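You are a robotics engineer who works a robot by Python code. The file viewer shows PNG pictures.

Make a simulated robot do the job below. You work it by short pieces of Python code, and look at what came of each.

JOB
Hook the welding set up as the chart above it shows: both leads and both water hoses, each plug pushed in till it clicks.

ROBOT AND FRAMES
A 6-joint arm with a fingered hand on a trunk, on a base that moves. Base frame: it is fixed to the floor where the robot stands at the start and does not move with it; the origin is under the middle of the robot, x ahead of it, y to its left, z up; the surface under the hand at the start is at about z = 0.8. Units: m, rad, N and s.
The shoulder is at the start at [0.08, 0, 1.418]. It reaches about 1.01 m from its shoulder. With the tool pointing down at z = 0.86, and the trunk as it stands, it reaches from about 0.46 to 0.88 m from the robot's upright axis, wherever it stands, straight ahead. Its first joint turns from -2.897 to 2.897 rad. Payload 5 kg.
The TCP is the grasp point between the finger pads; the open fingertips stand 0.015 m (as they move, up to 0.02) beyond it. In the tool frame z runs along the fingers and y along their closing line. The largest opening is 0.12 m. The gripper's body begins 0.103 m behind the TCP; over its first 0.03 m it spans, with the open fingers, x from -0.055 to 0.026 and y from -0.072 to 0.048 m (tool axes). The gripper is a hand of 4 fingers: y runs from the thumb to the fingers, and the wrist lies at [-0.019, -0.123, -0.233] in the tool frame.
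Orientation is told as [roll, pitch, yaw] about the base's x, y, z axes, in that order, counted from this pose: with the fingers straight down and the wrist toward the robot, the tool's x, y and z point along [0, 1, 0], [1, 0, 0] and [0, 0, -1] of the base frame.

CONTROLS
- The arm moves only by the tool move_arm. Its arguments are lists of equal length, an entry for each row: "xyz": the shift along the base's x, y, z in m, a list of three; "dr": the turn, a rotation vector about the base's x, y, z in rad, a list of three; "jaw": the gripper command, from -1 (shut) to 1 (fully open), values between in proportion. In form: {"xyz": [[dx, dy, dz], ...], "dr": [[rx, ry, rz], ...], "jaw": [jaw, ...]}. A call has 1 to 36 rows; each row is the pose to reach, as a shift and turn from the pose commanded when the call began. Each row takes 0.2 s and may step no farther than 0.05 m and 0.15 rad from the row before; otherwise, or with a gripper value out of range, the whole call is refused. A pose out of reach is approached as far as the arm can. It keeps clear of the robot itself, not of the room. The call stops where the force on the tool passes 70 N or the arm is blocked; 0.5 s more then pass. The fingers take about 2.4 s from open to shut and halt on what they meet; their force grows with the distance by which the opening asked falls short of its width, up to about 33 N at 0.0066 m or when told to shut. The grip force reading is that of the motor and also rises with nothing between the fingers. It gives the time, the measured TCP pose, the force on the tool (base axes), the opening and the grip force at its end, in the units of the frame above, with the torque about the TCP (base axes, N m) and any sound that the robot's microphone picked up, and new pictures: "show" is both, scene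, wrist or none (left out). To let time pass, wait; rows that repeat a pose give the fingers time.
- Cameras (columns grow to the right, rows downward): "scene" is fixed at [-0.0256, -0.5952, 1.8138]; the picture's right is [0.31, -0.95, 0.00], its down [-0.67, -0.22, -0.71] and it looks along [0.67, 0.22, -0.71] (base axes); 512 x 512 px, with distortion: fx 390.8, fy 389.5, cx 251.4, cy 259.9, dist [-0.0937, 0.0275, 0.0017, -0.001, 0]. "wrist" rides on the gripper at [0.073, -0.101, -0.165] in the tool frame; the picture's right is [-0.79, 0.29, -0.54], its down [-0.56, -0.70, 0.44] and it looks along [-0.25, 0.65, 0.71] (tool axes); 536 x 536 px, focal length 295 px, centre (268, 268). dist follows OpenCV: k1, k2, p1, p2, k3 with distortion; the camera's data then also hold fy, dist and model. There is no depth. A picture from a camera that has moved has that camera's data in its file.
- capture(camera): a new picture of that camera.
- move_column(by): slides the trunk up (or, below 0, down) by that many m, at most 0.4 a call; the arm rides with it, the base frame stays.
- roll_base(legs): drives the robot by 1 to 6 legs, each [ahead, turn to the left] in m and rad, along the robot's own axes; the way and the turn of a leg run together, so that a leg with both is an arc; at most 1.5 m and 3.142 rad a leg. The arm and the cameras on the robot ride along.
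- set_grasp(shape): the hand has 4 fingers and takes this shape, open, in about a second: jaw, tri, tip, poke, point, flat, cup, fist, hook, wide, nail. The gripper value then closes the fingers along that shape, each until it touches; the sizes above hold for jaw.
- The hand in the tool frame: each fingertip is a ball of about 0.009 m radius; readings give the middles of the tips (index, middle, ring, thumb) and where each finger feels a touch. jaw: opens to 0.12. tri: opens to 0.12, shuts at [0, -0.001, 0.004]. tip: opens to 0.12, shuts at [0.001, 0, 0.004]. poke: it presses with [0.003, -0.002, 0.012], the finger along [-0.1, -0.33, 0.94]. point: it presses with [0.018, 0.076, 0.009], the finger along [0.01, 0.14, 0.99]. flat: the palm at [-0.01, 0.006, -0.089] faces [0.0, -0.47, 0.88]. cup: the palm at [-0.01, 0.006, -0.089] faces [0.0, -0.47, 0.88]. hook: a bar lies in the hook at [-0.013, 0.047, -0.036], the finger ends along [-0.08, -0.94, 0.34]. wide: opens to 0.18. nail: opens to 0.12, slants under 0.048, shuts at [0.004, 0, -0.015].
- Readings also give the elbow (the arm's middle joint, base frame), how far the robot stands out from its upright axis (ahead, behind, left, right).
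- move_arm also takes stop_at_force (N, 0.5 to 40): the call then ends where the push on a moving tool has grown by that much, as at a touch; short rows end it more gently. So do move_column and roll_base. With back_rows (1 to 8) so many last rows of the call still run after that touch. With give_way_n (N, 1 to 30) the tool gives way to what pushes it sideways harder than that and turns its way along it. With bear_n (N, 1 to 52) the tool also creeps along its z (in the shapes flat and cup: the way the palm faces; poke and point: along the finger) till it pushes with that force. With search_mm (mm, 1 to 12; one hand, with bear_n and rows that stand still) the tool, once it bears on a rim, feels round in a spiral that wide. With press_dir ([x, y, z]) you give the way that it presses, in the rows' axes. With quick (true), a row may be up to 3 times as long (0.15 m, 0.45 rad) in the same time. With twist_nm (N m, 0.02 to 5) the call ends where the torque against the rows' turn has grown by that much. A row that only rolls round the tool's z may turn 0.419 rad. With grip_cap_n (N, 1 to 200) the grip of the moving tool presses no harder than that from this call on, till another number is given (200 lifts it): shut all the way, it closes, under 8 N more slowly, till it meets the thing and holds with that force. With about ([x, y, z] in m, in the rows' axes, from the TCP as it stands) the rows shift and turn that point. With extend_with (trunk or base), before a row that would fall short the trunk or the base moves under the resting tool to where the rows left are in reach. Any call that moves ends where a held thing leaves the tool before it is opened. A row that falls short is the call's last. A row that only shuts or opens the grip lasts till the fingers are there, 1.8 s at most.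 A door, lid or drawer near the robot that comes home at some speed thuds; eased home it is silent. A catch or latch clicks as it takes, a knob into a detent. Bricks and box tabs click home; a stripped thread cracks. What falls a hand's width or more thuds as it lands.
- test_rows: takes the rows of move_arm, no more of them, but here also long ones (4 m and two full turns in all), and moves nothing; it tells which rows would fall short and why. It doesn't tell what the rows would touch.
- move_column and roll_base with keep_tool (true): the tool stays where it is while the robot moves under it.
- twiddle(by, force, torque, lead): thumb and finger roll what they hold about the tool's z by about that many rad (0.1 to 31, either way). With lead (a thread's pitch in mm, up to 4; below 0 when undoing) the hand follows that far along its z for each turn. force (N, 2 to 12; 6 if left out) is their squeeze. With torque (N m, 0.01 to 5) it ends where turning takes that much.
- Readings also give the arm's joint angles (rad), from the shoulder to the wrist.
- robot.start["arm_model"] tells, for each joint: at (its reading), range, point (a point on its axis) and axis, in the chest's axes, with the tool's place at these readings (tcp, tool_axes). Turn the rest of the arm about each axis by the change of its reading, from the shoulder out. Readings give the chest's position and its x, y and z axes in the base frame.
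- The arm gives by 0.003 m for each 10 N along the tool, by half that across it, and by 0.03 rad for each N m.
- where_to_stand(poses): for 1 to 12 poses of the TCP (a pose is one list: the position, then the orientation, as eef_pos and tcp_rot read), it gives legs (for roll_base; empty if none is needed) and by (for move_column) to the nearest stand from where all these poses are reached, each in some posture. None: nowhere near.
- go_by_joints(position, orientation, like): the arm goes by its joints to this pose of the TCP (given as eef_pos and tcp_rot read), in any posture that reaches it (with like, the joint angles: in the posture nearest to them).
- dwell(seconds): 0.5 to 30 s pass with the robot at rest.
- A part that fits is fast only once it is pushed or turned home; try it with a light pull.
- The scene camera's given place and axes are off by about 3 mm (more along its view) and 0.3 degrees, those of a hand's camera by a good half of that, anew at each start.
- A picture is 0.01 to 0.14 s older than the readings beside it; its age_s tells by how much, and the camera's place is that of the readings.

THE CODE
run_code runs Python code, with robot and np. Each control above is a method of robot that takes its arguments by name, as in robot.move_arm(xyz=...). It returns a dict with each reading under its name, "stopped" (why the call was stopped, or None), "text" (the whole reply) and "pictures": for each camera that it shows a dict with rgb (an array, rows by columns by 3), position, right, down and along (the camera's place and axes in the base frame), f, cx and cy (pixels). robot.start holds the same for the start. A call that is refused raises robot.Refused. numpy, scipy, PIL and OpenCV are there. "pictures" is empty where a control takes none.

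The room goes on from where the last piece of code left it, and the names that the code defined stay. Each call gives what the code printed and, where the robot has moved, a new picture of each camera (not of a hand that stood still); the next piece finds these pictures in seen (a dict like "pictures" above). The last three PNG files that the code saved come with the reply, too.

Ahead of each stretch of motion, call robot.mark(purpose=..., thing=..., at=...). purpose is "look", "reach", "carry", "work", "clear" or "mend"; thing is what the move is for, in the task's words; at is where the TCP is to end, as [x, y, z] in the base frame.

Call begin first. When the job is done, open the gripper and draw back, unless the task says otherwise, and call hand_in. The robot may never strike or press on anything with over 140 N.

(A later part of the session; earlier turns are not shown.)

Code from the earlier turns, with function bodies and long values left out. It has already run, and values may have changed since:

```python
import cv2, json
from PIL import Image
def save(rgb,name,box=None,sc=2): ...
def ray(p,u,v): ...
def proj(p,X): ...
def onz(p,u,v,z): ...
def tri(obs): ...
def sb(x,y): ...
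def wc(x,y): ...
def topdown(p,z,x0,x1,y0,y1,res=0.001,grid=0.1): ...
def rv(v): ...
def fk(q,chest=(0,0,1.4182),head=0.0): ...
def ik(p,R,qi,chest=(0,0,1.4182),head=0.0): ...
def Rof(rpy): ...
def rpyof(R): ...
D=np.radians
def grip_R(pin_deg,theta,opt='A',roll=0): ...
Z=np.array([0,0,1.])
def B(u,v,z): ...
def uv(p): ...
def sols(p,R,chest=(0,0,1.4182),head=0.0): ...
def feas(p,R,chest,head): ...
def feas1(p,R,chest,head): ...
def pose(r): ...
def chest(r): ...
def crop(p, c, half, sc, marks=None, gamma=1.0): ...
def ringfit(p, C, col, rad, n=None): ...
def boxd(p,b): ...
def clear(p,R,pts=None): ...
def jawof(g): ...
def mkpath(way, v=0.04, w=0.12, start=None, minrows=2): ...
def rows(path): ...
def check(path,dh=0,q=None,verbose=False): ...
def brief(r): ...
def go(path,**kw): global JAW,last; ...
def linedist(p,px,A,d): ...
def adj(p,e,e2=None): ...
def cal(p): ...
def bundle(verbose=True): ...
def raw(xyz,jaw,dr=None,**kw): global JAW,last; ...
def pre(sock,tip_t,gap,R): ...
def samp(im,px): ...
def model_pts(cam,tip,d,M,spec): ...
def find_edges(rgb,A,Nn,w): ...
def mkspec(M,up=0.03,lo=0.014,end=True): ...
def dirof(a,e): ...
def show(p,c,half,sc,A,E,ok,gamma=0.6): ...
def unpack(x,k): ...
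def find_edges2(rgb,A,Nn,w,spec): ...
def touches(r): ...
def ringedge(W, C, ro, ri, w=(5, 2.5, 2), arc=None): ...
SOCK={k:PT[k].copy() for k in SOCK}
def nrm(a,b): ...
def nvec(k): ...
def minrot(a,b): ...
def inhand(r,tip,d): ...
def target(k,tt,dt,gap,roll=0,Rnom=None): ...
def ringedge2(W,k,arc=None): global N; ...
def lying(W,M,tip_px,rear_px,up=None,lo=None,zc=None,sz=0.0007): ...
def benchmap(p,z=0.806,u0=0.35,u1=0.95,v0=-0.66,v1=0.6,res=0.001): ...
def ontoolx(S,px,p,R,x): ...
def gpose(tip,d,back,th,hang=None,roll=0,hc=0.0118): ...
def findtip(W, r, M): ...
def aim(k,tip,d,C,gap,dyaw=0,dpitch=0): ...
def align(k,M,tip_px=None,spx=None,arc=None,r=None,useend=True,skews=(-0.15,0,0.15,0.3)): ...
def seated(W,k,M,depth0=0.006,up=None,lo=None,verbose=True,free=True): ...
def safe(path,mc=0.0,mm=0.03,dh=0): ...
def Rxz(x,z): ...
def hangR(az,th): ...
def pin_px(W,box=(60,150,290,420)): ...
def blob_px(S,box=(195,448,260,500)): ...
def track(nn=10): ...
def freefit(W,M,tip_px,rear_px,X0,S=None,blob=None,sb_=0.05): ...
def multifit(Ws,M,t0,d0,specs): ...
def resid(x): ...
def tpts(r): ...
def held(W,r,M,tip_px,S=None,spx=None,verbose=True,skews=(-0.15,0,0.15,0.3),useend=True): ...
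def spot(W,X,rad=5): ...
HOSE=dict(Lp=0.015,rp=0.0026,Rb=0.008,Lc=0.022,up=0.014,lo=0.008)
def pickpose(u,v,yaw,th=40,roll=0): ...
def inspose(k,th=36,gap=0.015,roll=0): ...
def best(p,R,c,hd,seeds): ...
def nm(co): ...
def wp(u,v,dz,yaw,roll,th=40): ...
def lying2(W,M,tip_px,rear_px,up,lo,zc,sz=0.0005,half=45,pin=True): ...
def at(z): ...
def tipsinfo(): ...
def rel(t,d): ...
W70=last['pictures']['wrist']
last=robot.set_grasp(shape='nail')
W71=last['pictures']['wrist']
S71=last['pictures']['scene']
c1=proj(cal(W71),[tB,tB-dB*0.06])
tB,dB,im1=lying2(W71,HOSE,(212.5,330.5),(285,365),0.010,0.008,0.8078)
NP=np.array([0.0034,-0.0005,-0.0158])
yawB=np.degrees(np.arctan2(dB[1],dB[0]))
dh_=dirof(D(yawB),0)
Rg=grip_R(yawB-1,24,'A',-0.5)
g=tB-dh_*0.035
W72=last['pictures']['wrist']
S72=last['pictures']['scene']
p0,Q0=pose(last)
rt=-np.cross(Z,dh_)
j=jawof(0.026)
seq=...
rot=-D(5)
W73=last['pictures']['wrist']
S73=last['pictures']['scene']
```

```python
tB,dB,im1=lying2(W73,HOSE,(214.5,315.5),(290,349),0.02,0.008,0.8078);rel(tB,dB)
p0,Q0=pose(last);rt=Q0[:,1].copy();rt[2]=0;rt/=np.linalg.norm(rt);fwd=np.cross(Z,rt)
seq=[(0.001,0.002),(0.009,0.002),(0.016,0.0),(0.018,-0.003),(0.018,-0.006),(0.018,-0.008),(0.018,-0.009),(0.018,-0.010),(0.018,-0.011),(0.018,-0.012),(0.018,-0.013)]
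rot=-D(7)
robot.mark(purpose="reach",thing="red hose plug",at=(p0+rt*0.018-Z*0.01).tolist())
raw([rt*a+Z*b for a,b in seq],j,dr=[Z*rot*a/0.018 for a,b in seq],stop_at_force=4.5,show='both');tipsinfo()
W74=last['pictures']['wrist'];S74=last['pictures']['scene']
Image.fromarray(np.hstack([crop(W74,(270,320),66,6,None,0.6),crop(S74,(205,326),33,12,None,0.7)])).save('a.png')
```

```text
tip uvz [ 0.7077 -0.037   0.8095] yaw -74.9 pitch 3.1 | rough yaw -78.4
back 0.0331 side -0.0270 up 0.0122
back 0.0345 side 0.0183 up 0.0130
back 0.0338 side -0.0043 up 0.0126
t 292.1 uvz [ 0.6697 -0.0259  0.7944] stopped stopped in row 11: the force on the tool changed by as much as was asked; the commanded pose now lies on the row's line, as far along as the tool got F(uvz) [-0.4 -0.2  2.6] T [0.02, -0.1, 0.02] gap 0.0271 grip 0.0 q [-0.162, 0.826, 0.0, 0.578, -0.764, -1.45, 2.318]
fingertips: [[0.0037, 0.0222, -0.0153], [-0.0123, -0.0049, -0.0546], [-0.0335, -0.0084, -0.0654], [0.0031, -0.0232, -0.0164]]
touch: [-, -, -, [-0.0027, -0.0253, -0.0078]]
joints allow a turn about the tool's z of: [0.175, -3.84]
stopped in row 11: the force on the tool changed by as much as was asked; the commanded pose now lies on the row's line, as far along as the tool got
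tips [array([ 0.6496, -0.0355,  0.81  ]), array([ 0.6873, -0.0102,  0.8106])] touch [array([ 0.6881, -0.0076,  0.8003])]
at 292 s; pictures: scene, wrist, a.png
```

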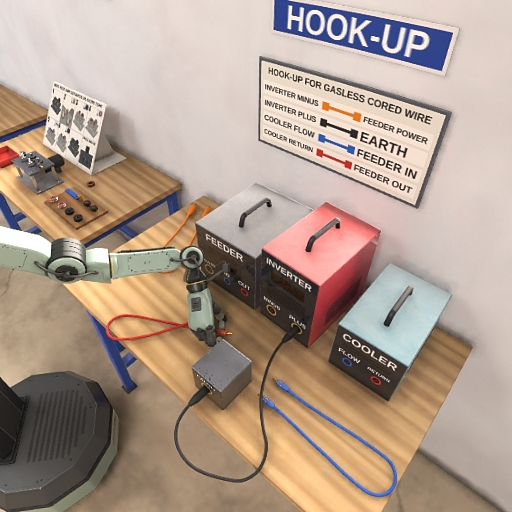

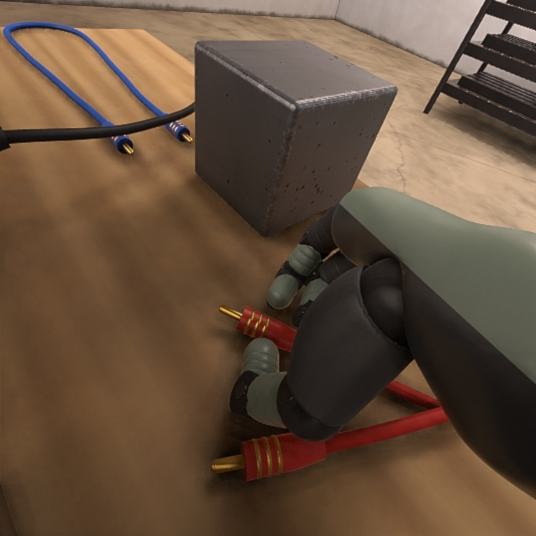

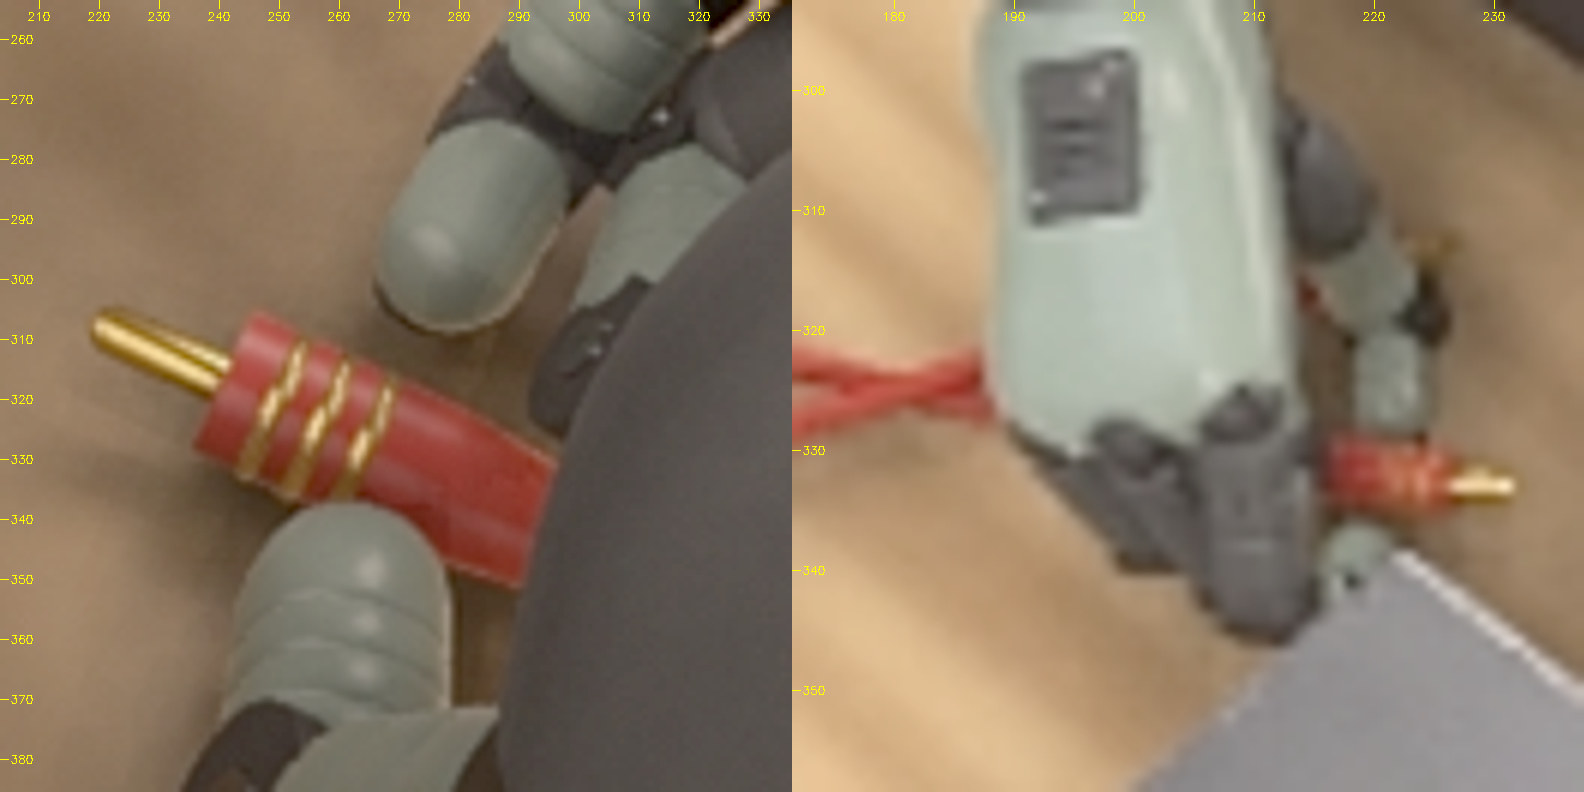

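```python
tB,dB,im1=lying2(W74,HOSE,(219.3,307.5),(293,341),0.02,0.012,0.8081);rel(tB,dB)
p,R=pose(last);print(np.degrees(np.arctan2(R[1,0],R[0,0])),R)
Image.fromarray(im1).save('a.png')
```

```text
tip uvz [ 0.688  -0.0492  0.8102] yaw -83.9 pitch 3.8 | rough yaw -86.2
back 0.0311 side -0.0263 up 0.0018
back 0.0340 side 0.0190 up 0.0026
back 0.0326 side -0.0036 up 0.0022
-81.32744935593934 [[ 0.1379 -0.9888  0.0567]
 [-0.9039 -0.149  -0.401 ]
 [ 0.405   0.004  -0.9143]]
at 292 s; pictures: a.png
```

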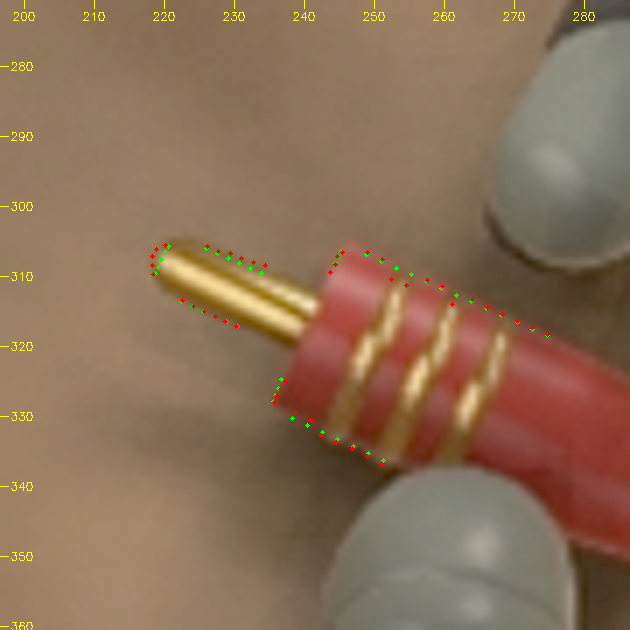

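```python
p0,Q0=pose(last);dh_=dirof(D(-84),0);w_=Z*D(-3)+dh_*D(1.5);piv=p0+Q0@np.array([0.003,-0.023,-0.016])
d_=(np.eye(3)-rv(w_))@(piv-p0)-dh_*0.001
raw([d_,d_,d_],[jawof(0.026),jawof(0.026),-1],dr=[w_]*3,bear_n=3,press_dir=[0,0,-1],grip_cap_n=6);tipsinfo()
robot.mark(purpose="carry",thing="red hose plug to FEEDER OUT",at=(SOCK['out']-nvec('out')*0.02).tolist())
raw([Z*0.008,Z*0.016],-1,show='both');tipsinfo()
W75=last['pictures']['wrist'];S75=last['pictures']['scene']
Image.fromarray(np.hstack([crop(W75,(265,320),57,7,None,0.6),crop(S75,(205,326),33,12,None,0.7)[:798//1].copy() if False else cv2.resize(crop(S75,(207,324),33,12,None,0.7),(798,798))])).save('a.png')
```

```text
t 293.4 uvz [ 0.669  -0.0256  0.7949] stopped None F(uvz) [ 0.2 -0.1  4.2] T [0.02, 0.05, -0.02] gap 0.0124 grip 4.6 q [-0.162, 0.853, 0.0, 0.529, -0.749, -1.461, 2.381]
mean force: [0.59, -0.06, 2.81]
fingertips: [[0.0047, 0.014, -0.0139], [-0.0123, -0.0049, -0.0546], [-0.0335, -0.0084, -0.0654], [0.0026, -0.0177, -0.0156]]
touch: [[0.0021, 0.0095, -0.012], -, -, [0.0005, -0.0096, -0.0107]]
joints allow a turn about the tool's z of: [0.0, -3.84]
tips [array([ 0.6559, -0.0314,  0.8093]), array([ 0.6822, -0.0135,  0.8104])] touch [array([ 0.6591, -0.0278,  0.8066]), array([ 0.6753, -0.0176,  0.805 ])]
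t 294.7 uvz [ 0.6682 -0.0253  0.8097] stopped None F(uvz) [0.2 0.2 0.1] T [0.01, -0.03, 0.01] gap 0.0104 grip 3.2 q [-0.164, 0.822, 0.0, 0.635, -0.745, -1.518, 2.33]
fingertips: [[0.005, 0.0132, -0.0142], [-0.0107, -0.0035, -0.0642], [-0.0326, -0.0068, -0.073], [0.0026, -0.0177, -0.0156]]
touch: [[0.0039, 0.0062, -0.0144], -, -, [0.0028, -0.0099, -0.0155]]
joints allow a turn about the tool's z of: [0.175, -4.014]
tips [array([ 0.6559, -0.0308,  0.8245]), array([ 0.6814, -0.0132,  0.8252])] touch [array([ 0.6614, -0.0264,  0.8244]), array([ 0.6748, -0.0173,  0.8251])]
at 295 s; pictures: scene, wrist, a.png
```

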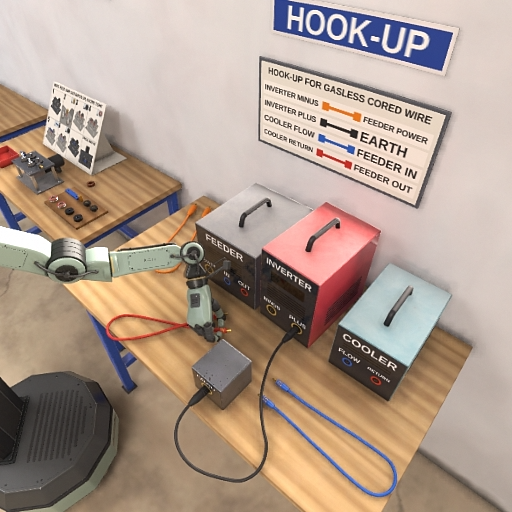

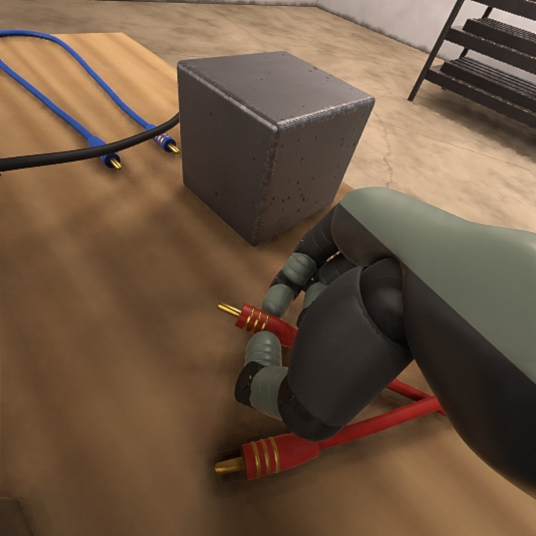

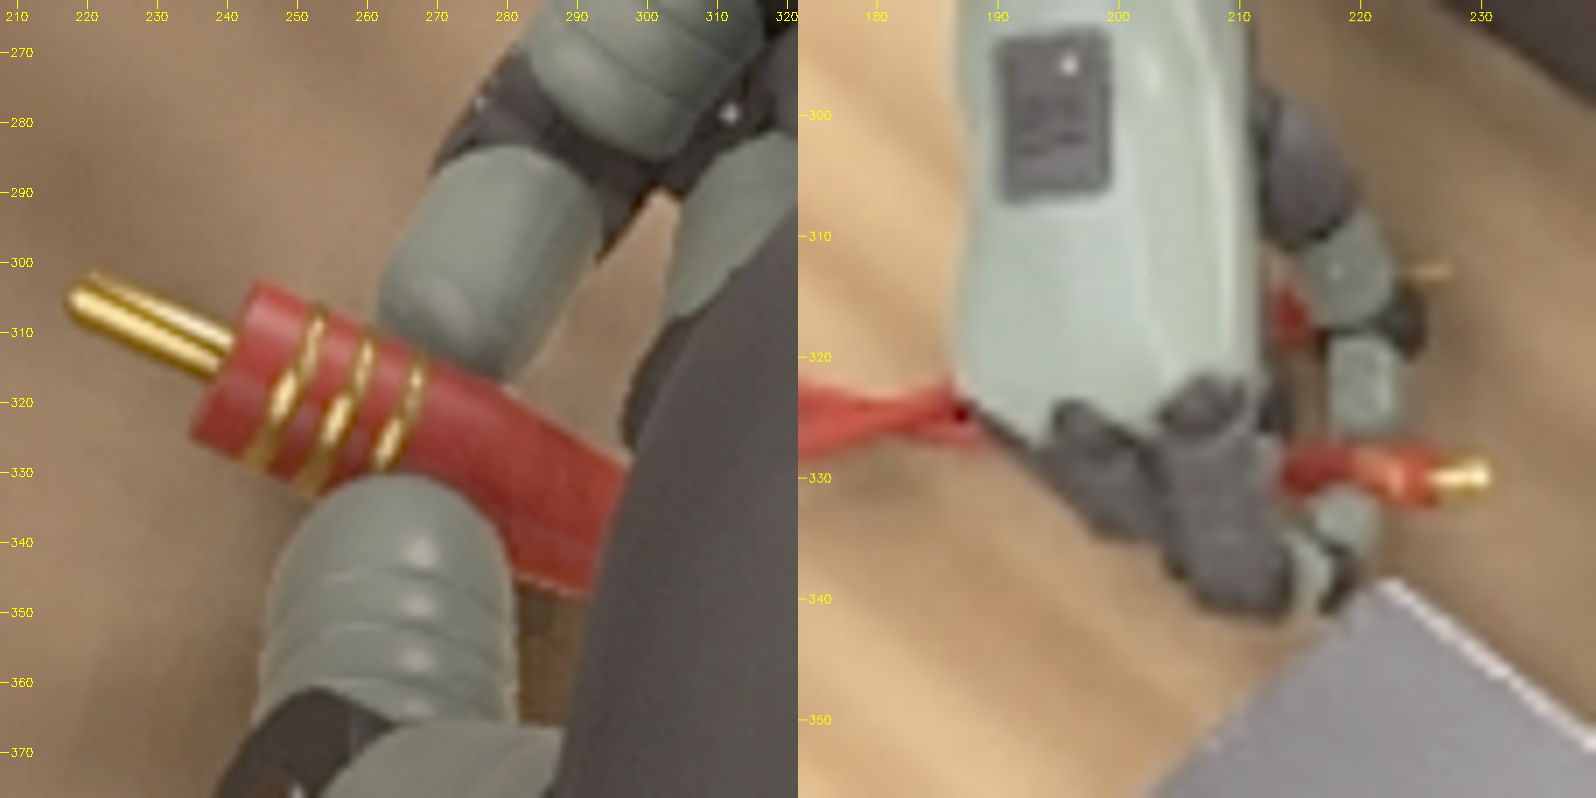

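```python
HOSE['up']=0.021;HOSE['lo']=0.011
tip,d,im=held(W75,last,HOSE,(217.5,304.5),skews=(-0.1,0,0.1));Image.fromarray(im).save('a.png')
tt,dt=inhand(last,tip,d);print(tt,dt)
tA,dA,im2=lying2(W75,HOSE,(216,467),(318,447),0.015,0.02,0.8081)
Image.fromarray(np.hstack([im,im2])).save('a.png')
print(uv(proj.__globals__['tri']([(cal(W75),217.5,304.5),(cal(S75),230.6,329.8)])[0]))
```

```text
tip uvz [ 0.6846 -0.0505  0.8283] yaw -85.4 pitch 7.2 | in hand: theta 17.0 skew 0.7 grip at 0.0332 axis outward of tip centres 0.0007 y off 0.0007 cost 17.0
[ 0.035  -0.0022 -0.0047] [0.9564 0.0122 0.2917]
tip uvz [0.736  0.0169 0.8078] yaw -55.0 pitch -0.9 | rough yaw -57.0
[ 0.6872 -0.0491  0.8322]
at 295 s; pictures: a.png
```

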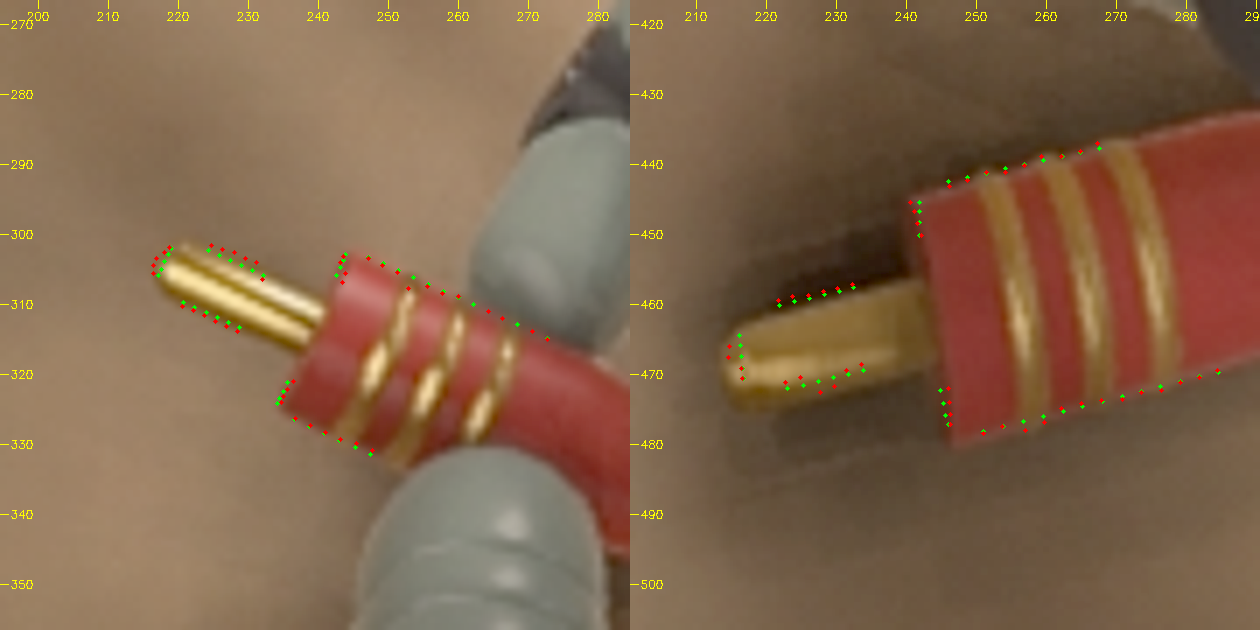

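```python
HOSE['rp']=0.0029;HOSE['Lp']=0.015
NP=np.array([0.0038,-0.002,-0.015])
def wpn(u,v,z,yaw,th,roll=0):
    R=grip_R(yaw,th,'A',roll);return (B(u,v,z)-R@NP,R,-1)
gS=uv(SOCK['out']-nvec('out')*(0.022+0.033))
way=[wpn(0.69,-0.015,0.836,-66,29,1),wpn(0.72,-0.002,0.849,-42,33),wpn(gS[0],gS[1],0.856,-21,34)]
path=safe(mkpath(way,v=0.02,w=0.11),0.004)
go(path,show='both',grip_cap_n=12);tipsinfo()
W76=last['pictures']['wrist'];S76=last['pictures']['scene']
Image.fromarray(np.hstack([crop(W76,(235,315),57,7,None,0.6),cv2.resize(crop(S76,(225,305),33,12,None,0.7),(798,798))])).save('a.png')
```

```text
rows 12 ikerr 0.0000 margin 0.50 clear (np.float64(0.019), 'ring', 'bench') q end [-0.05  0.5   1.25 -0.24 -0.93  1.16]
t 297.7 uvz [0.7591 0.0031 0.8424] stopped None F(uvz) [ 0.2  0.4 -0.3] T [0.01, -0.04, -0.05] gap 0.0087 grip 5.1 q [-0.049, 0.497, 0.0, 1.25, -0.243, -0.93, 1.161]
fingertips: [[0.0049, 0.0119, -0.0138], [-0.0108, -0.0031, -0.0687], [-0.0333, -0.005, -0.0773], [0.0031, -0.0167, -0.0159]]
touch: [[0.0042, 0.0063, -0.0133], -, -, [0.0033, -0.0098, -0.0148]]
joints allow a turn about the tool's z of: [1.396, -1.745]
tips [array([ 0.756 , -0.0089,  0.8566]), array([0.7519, 0.0195, 0.8573])] touch [array([ 0.7554, -0.0034,  0.8558]), array([0.753 , 0.0127, 0.8565])]
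at 298 s; pictures: scene, wrist, a.png
```

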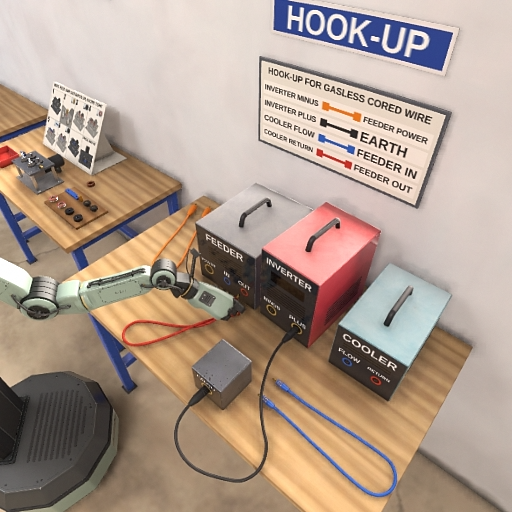

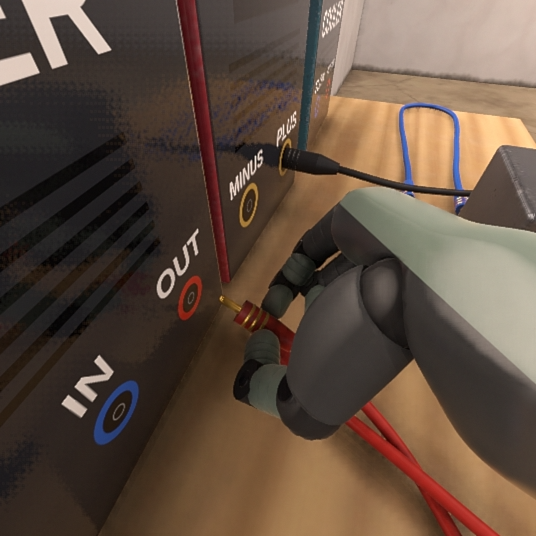

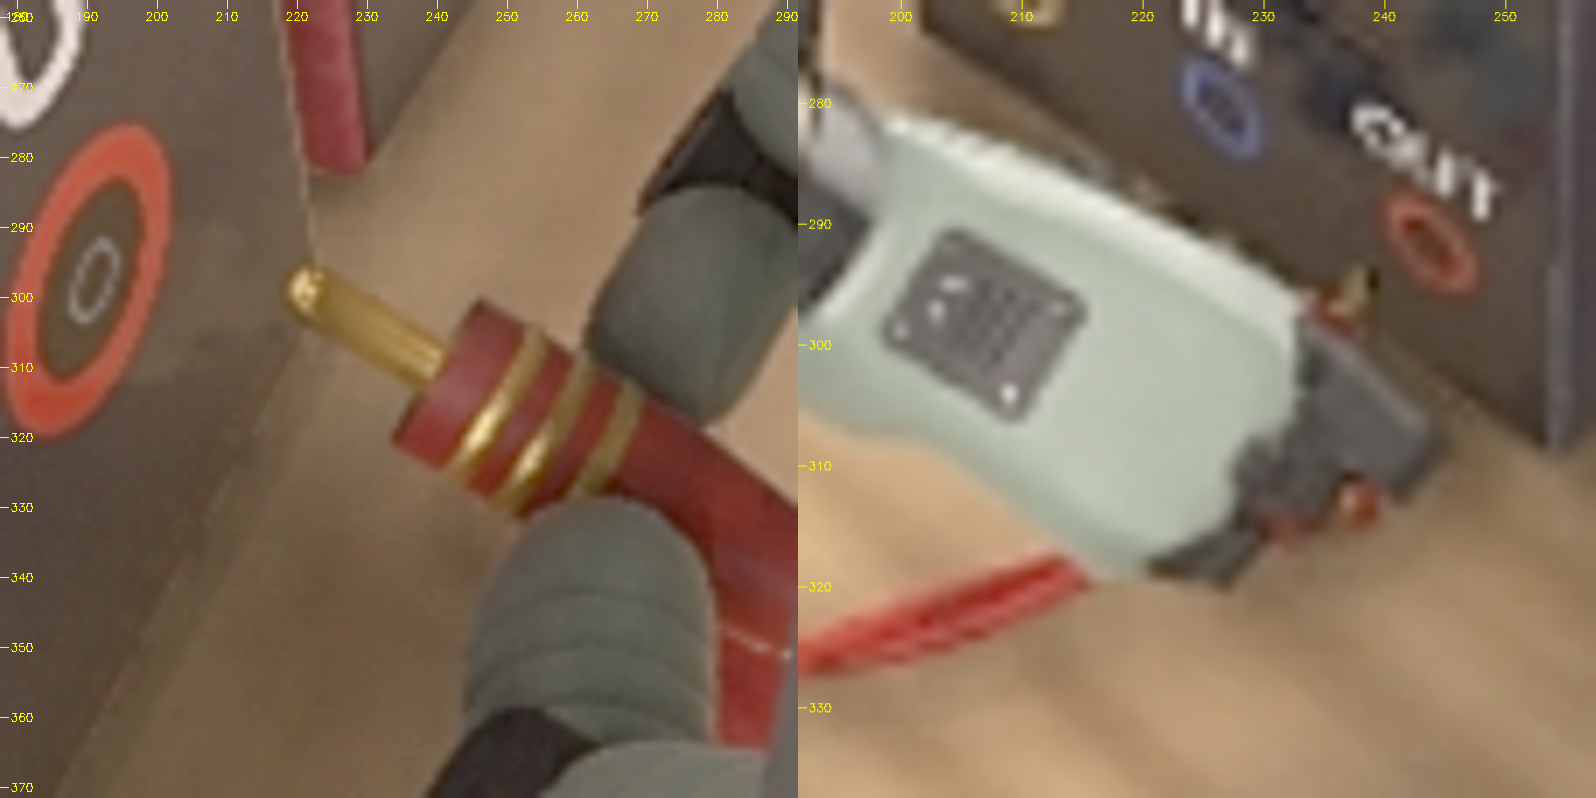

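```python
HOSE['lo']=0.011;HOSE['up']=0.022
tip,d,C=align('out',HOSE,(219.3,297.2),spx=(238.3,294.4),skews=(0,))
tip2,d2,im=held(W76,last,HOSE,(219.3,297.2),skews=(-0.1,0.05,0.2))
p,R=pose(last);print('cam',uv(p+R@np.array([0.073,-0.101,-0.165])))
```

```text
tip uvz [0.786  0.0055 0.8664] yaw -27.7 pitch 20.6 | in hand: theta 13.4 skew 6.1 grip at 0.0333 axis outward of tip centres 0.0025 y off 0.0028 cost 17.3
ring px [190.7155 297.4777] scale 1.009 ring shift [-0.001  -0.     -0.0005]
tip-socket: along -0.0204 left -0.0020 up 0.0061 | yaw err -4.7 pitch 20.6
tip uvz [0.7868 0.0043 0.8643] yaw -27.2 pitch 20.3 | in hand: theta 13.7 skew 5.6 grip at 0.0334 axis outward of tip centres 0.0046 y off 0.0013 cost 14.5
cam [0.7223 0.1028 1.0198]
at 298 s; pictures: a.png
```

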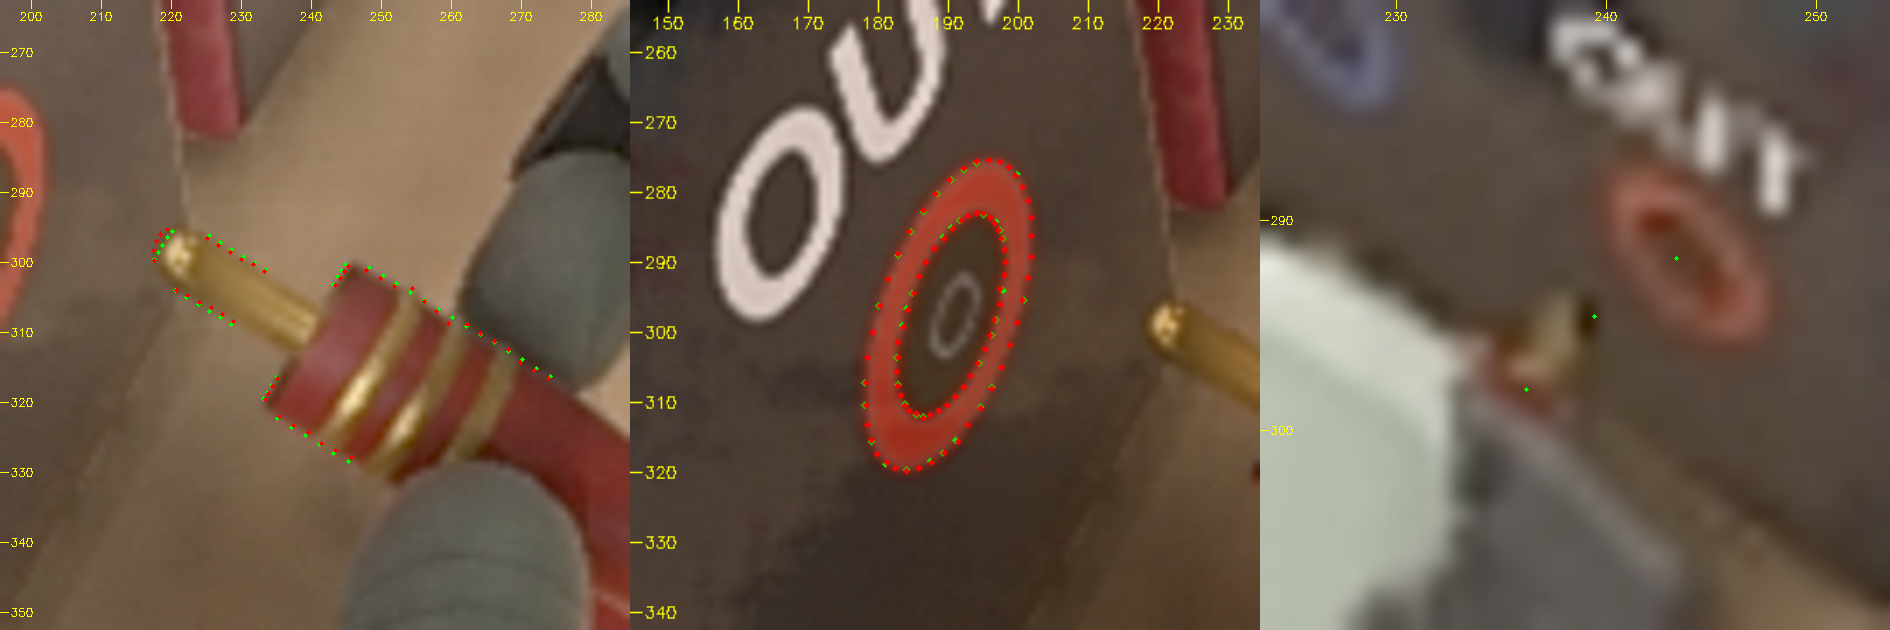

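```python
n=nvec('out');L_=np.cross(Z,n)
p0,Q0=pose(last);tt,dt=inhand(last,tip,d)
R1=grip_R(-18,29,'A',0)
# the plug pivots about the pinch: assume that half of the turn carries over
g0=p0+Q0@NP;d1=dirof(D(-25.5),D(18));ln=np.linalg.norm(tip-g0);off=tip-g0-d*((tip-g0)@d)
g1=C-n*0.0045+Z*0.001-d1*((tip-g0)@d)-off
go(safe(mkpath([(g1-R1@NP,R1,-1)],v=0.008,w=0.05),0.004),show='both');tipsinfo()
W77=last['pictures']['wrist'];S77=last['pictures']['scene']
Image.fromarray(np.hstack([crop(W77,(235,310),40,10,None,0.6),crop(S77,(241,294),16,25,None,0.7)])).save('a.png')
```

```text
rows 4 ikerr 0.0000 margin 1.05 clear (np.float64(0.03), 'idx', 'feeder') q end [-0.06  0.57  1.15 -0.25 -0.96  1.09]
t 301.0 uvz [0.7717 0.0062 0.8385] stopped None F(uvz) [-0.5  1.  -1.1] T [0.02, -0.02, -0.04] gap 0.0087 grip 5.5 q [-0.061, 0.569, 0.0, 1.155, -0.239, -0.962, 1.084]
fingertips: [[0.0049, 0.0119, -0.0138], [-0.0108, -0.0031, -0.0687], [-0.0332, -0.0046, -0.0768], [0.0038, -0.0167, -0.0179]]
touch: [[0.0055, 0.0047, -0.0132], -, -, [0.0029, -0.0103, -0.014]]
joints allow a turn about the tool's z of: [1.047, -1.745]
tips [array([ 0.7706, -0.0059,  0.8529]), array([0.7645, 0.0222, 0.8561])] touch [array([0.7706, 0.0013, 0.8527]), array([0.7663, 0.0159, 0.8522])]
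at 301 s; pictures: scene, wrist, a.png
```

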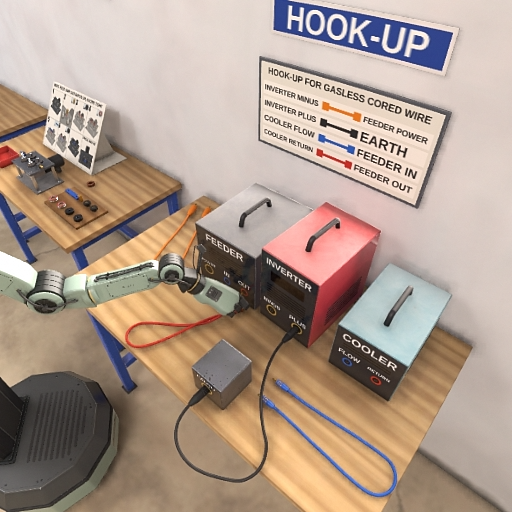

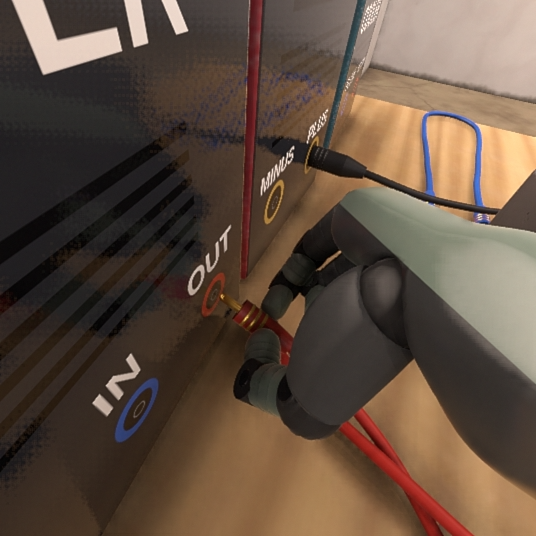

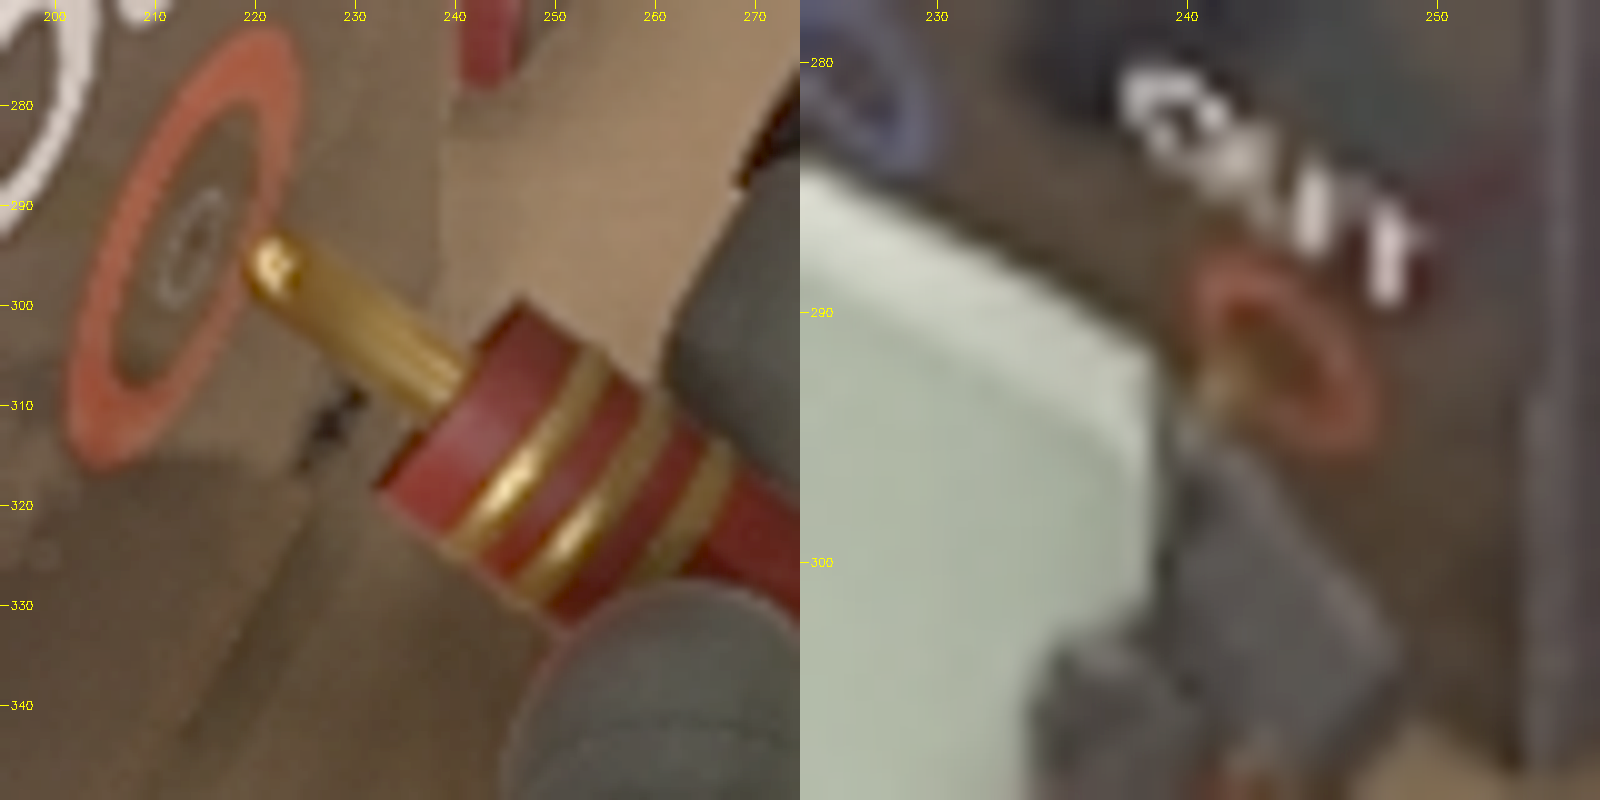

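```python
tip,d,C=align('out',HOSE,(220.0,294.2),spx=(242.6,292.2),skews=(0,),arc=lambda a:np.ones(len(a),bool))
tip2,d2,im=held(W77,last,HOSE,(220.0,294.2),skews=(0.05,0.2))
print(proj(cal(S77),[C,tip,tip2]),proj(cal(W77),[C,tip]))
```

```text
tip uvz [0.8043 0.0067 0.8605] yaw -29.0 pitch 18.8 | in hand: theta 9.9 skew 10.6 grip at 0.0365 axis outward of tip centres 0.0062 y off 0.0009 cost 18.5
ring px [213.5528 294.1362] scale 1.001 ring shift [ 0.0006  0.0005 -0.0001]
tip-socket: along -0.0038 left -0.0016 up -0.0003 | yaw err -6.0 pitch 18.8
tip uvz [0.8046 0.0061 0.8595] yaw -29.0 pitch 18.5 | in hand: theta 10.1 skew 10.6 grip at 0.0366 axis outward of tip centres 0.0071 y off 0.0003 cost 17.8
[[243.5385 291.3202]
 [243.1298 292.3184]
 [243.3502 292.5584]] [[213.5528 294.1362]
 [220.0505 294.6063]]
at 301 s; pictures: a.png
```

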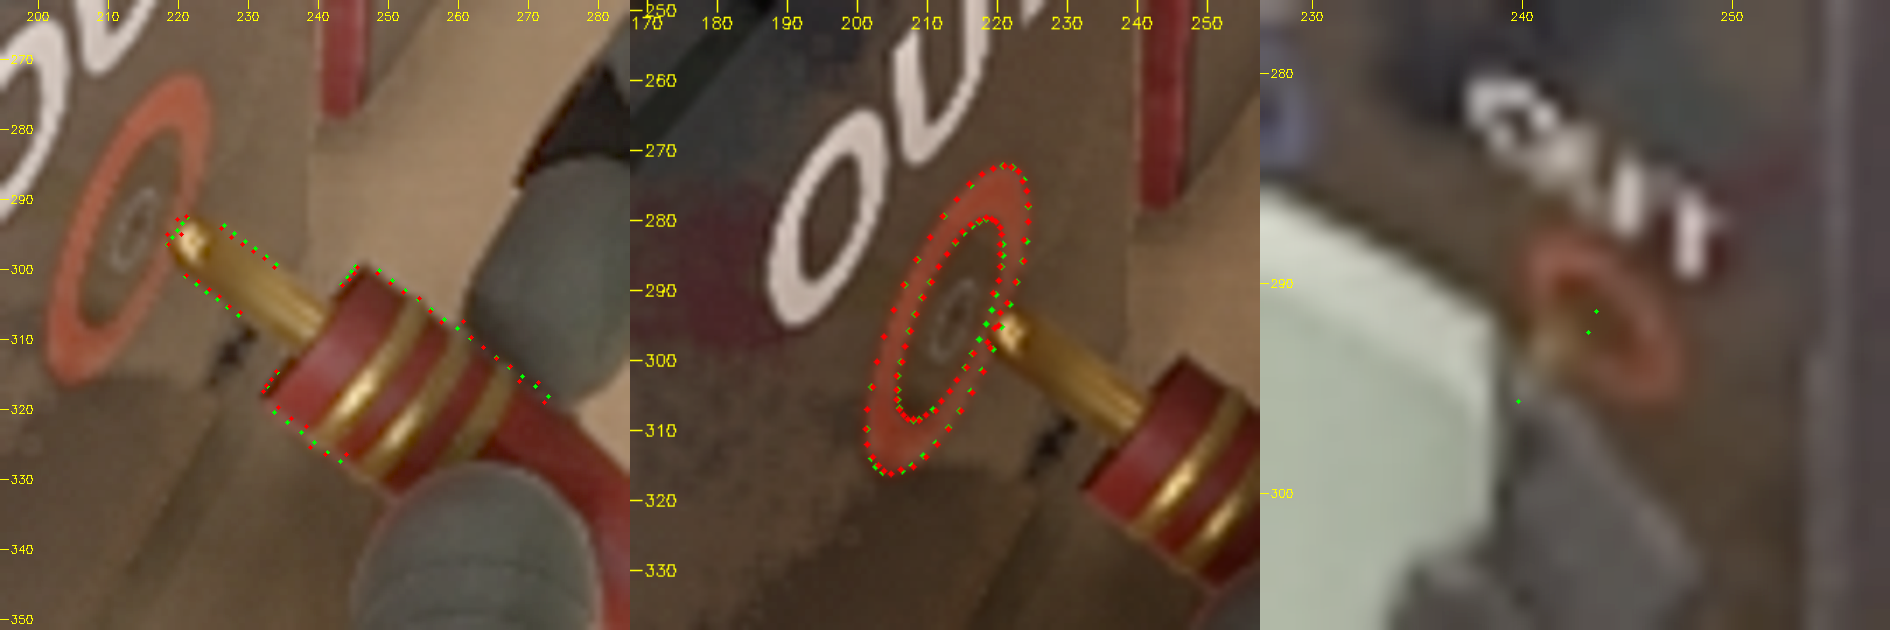

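```python
robot.mark(purpose="work",thing="red hose plug into FEEDER OUT",at=(pose(last)[0]+n*0.02+Z*0.011).tolist())
p0,Q0=pose(last)
raw([L_*0.0007-Z*0.0002+n*a for a in(0.002,0.0035,0.0045,0.0055,0.0065,0.0075,0.0085)],-1,stop_at_force=2.8,show='both');tipsinfo()
print('moved',uv(pose(last)[0]-p0))
W78=last['pictures']['wrist'];S78=last['pictures']['scene']
Image.fromarray(np.hstack([crop(W78,(240,310),40,10,list(proj(cal(W78),[C])),0.6),crop(S78,(241,294),16,25,None,0.7)])).save('a.png')
```

```text
t 303.0 uvz [0.7804 0.0055 0.8366] stopped None F(uvz) [-2.8 -1.   0. ] T [0.12, 0.17, -0.03] gap 0.0086 grip 9.3 q [-0.07, 0.588, 0.0, 1.119, -0.25, -0.948, 1.101]
fingertips: [[0.005, 0.0114, -0.0149], [-0.0108, -0.0031, -0.0687], [-0.0327, -0.0049, -0.078], [0.0032, -0.0178, -0.016]]
touch: [[0.0078, 0.0066, -0.0082], -, -, [-0.0001, -0.0099, -0.0107]]
joints allow a turn about the tool's z of: [0.873, -1.571]
tips [array([ 0.7788, -0.0062,  0.852 ]), array([0.7736, 0.0226, 0.8522])] touch [array([ 0.7839, -0.0008,  0.8475]), array([0.7741, 0.0147, 0.8459])]
moved [ 0.0087 -0.0007 -0.0019]
at 303 s; pictures: scene, wrist, a.png
```

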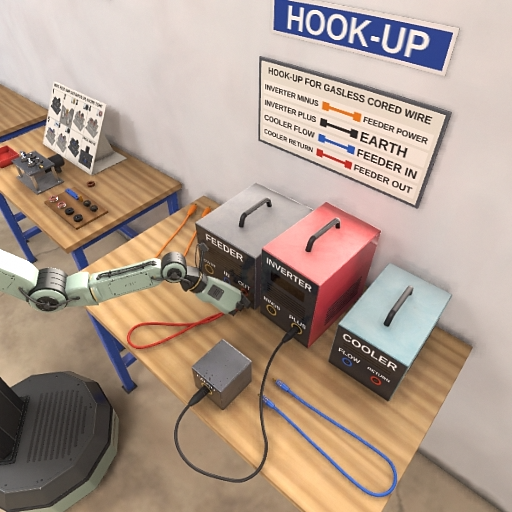

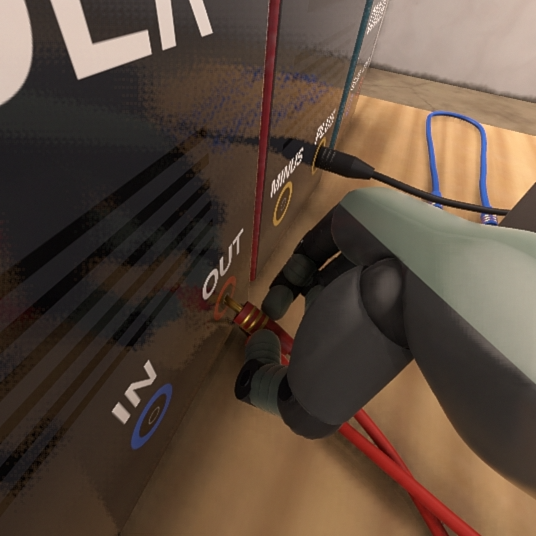

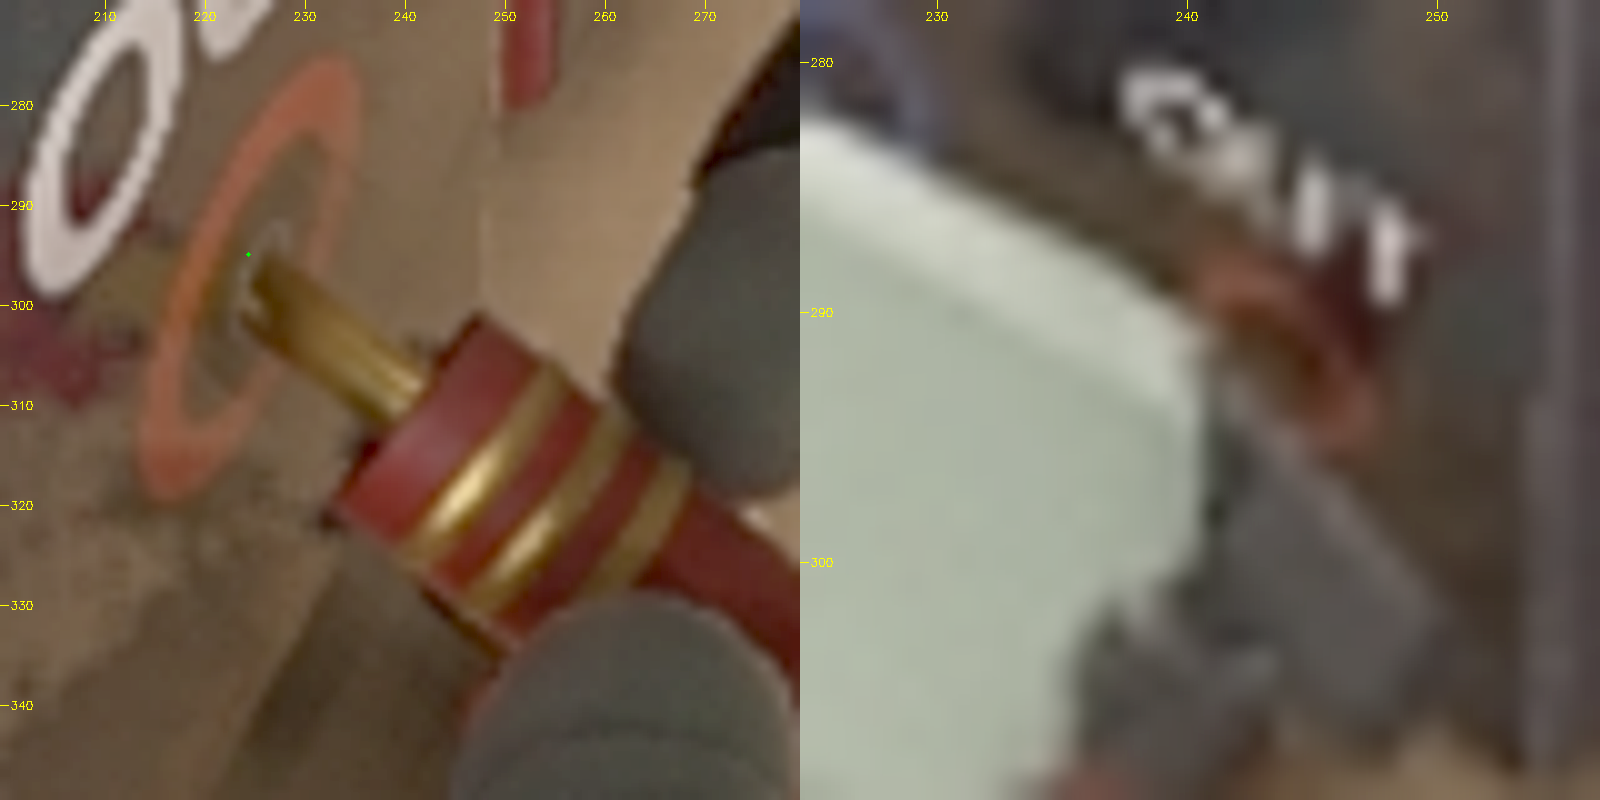

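```python
p0,Q0=pose(last)
tgt=Z*0.013-L_*0.002+n*0.002;w_=Z*D(-3)
fr=[0.2,0.45,0.7,0.9,1,1]
raw([tgt*a for a in fr],-1,dr=[w_*a for a in fr],bear_n=5,press_dir=n.tolist(),show='both');tipsinfo()
print('moved',uv(pose(last)[0]-p0))
W79=last['pictures']['wrist'];S79=last['pictures']['scene']
Image.fromarray(np.hstack([crop(W79,(245,310),40,10,list(proj(cal(W79),[C])),0.6),crop(S79,(236,304),25,16,None,0.7)])).save('a.png')
```

```text
t 304.7 uvz [0.7821 0.006  0.8473] stopped None F(uvz) [-3.8 -0.9 -2.3] T [0.0, -0.01, -0.02] gap 0.0082 grip 11.5 q [-0.084, 0.6, 0.0, 1.134, -0.291, -0.995, 1.159]
fingertips: [[0.005, 0.0132, -0.0141], [-0.0108, -0.0031, -0.0687], [-0.0327, -0.0049, -0.078], [0.003, -0.0168, -0.0162]]
touch: [[0.004, 0.0042, -0.0067], -, -, [0.0, -0.0106, -0.0099]]
joints allow a turn about the tool's z of: [0.873, -1.745]
tips [array([ 0.7804, -0.0074,  0.862 ]), array([0.7758, 0.0223, 0.8631])] touch [array([0.7826, 0.0018, 0.8551]), array([0.7766, 0.0162, 0.856 ])]
moved [0.0016 0.0005 0.0107]
at 305 s; pictures: scene, wrist, a.png
```

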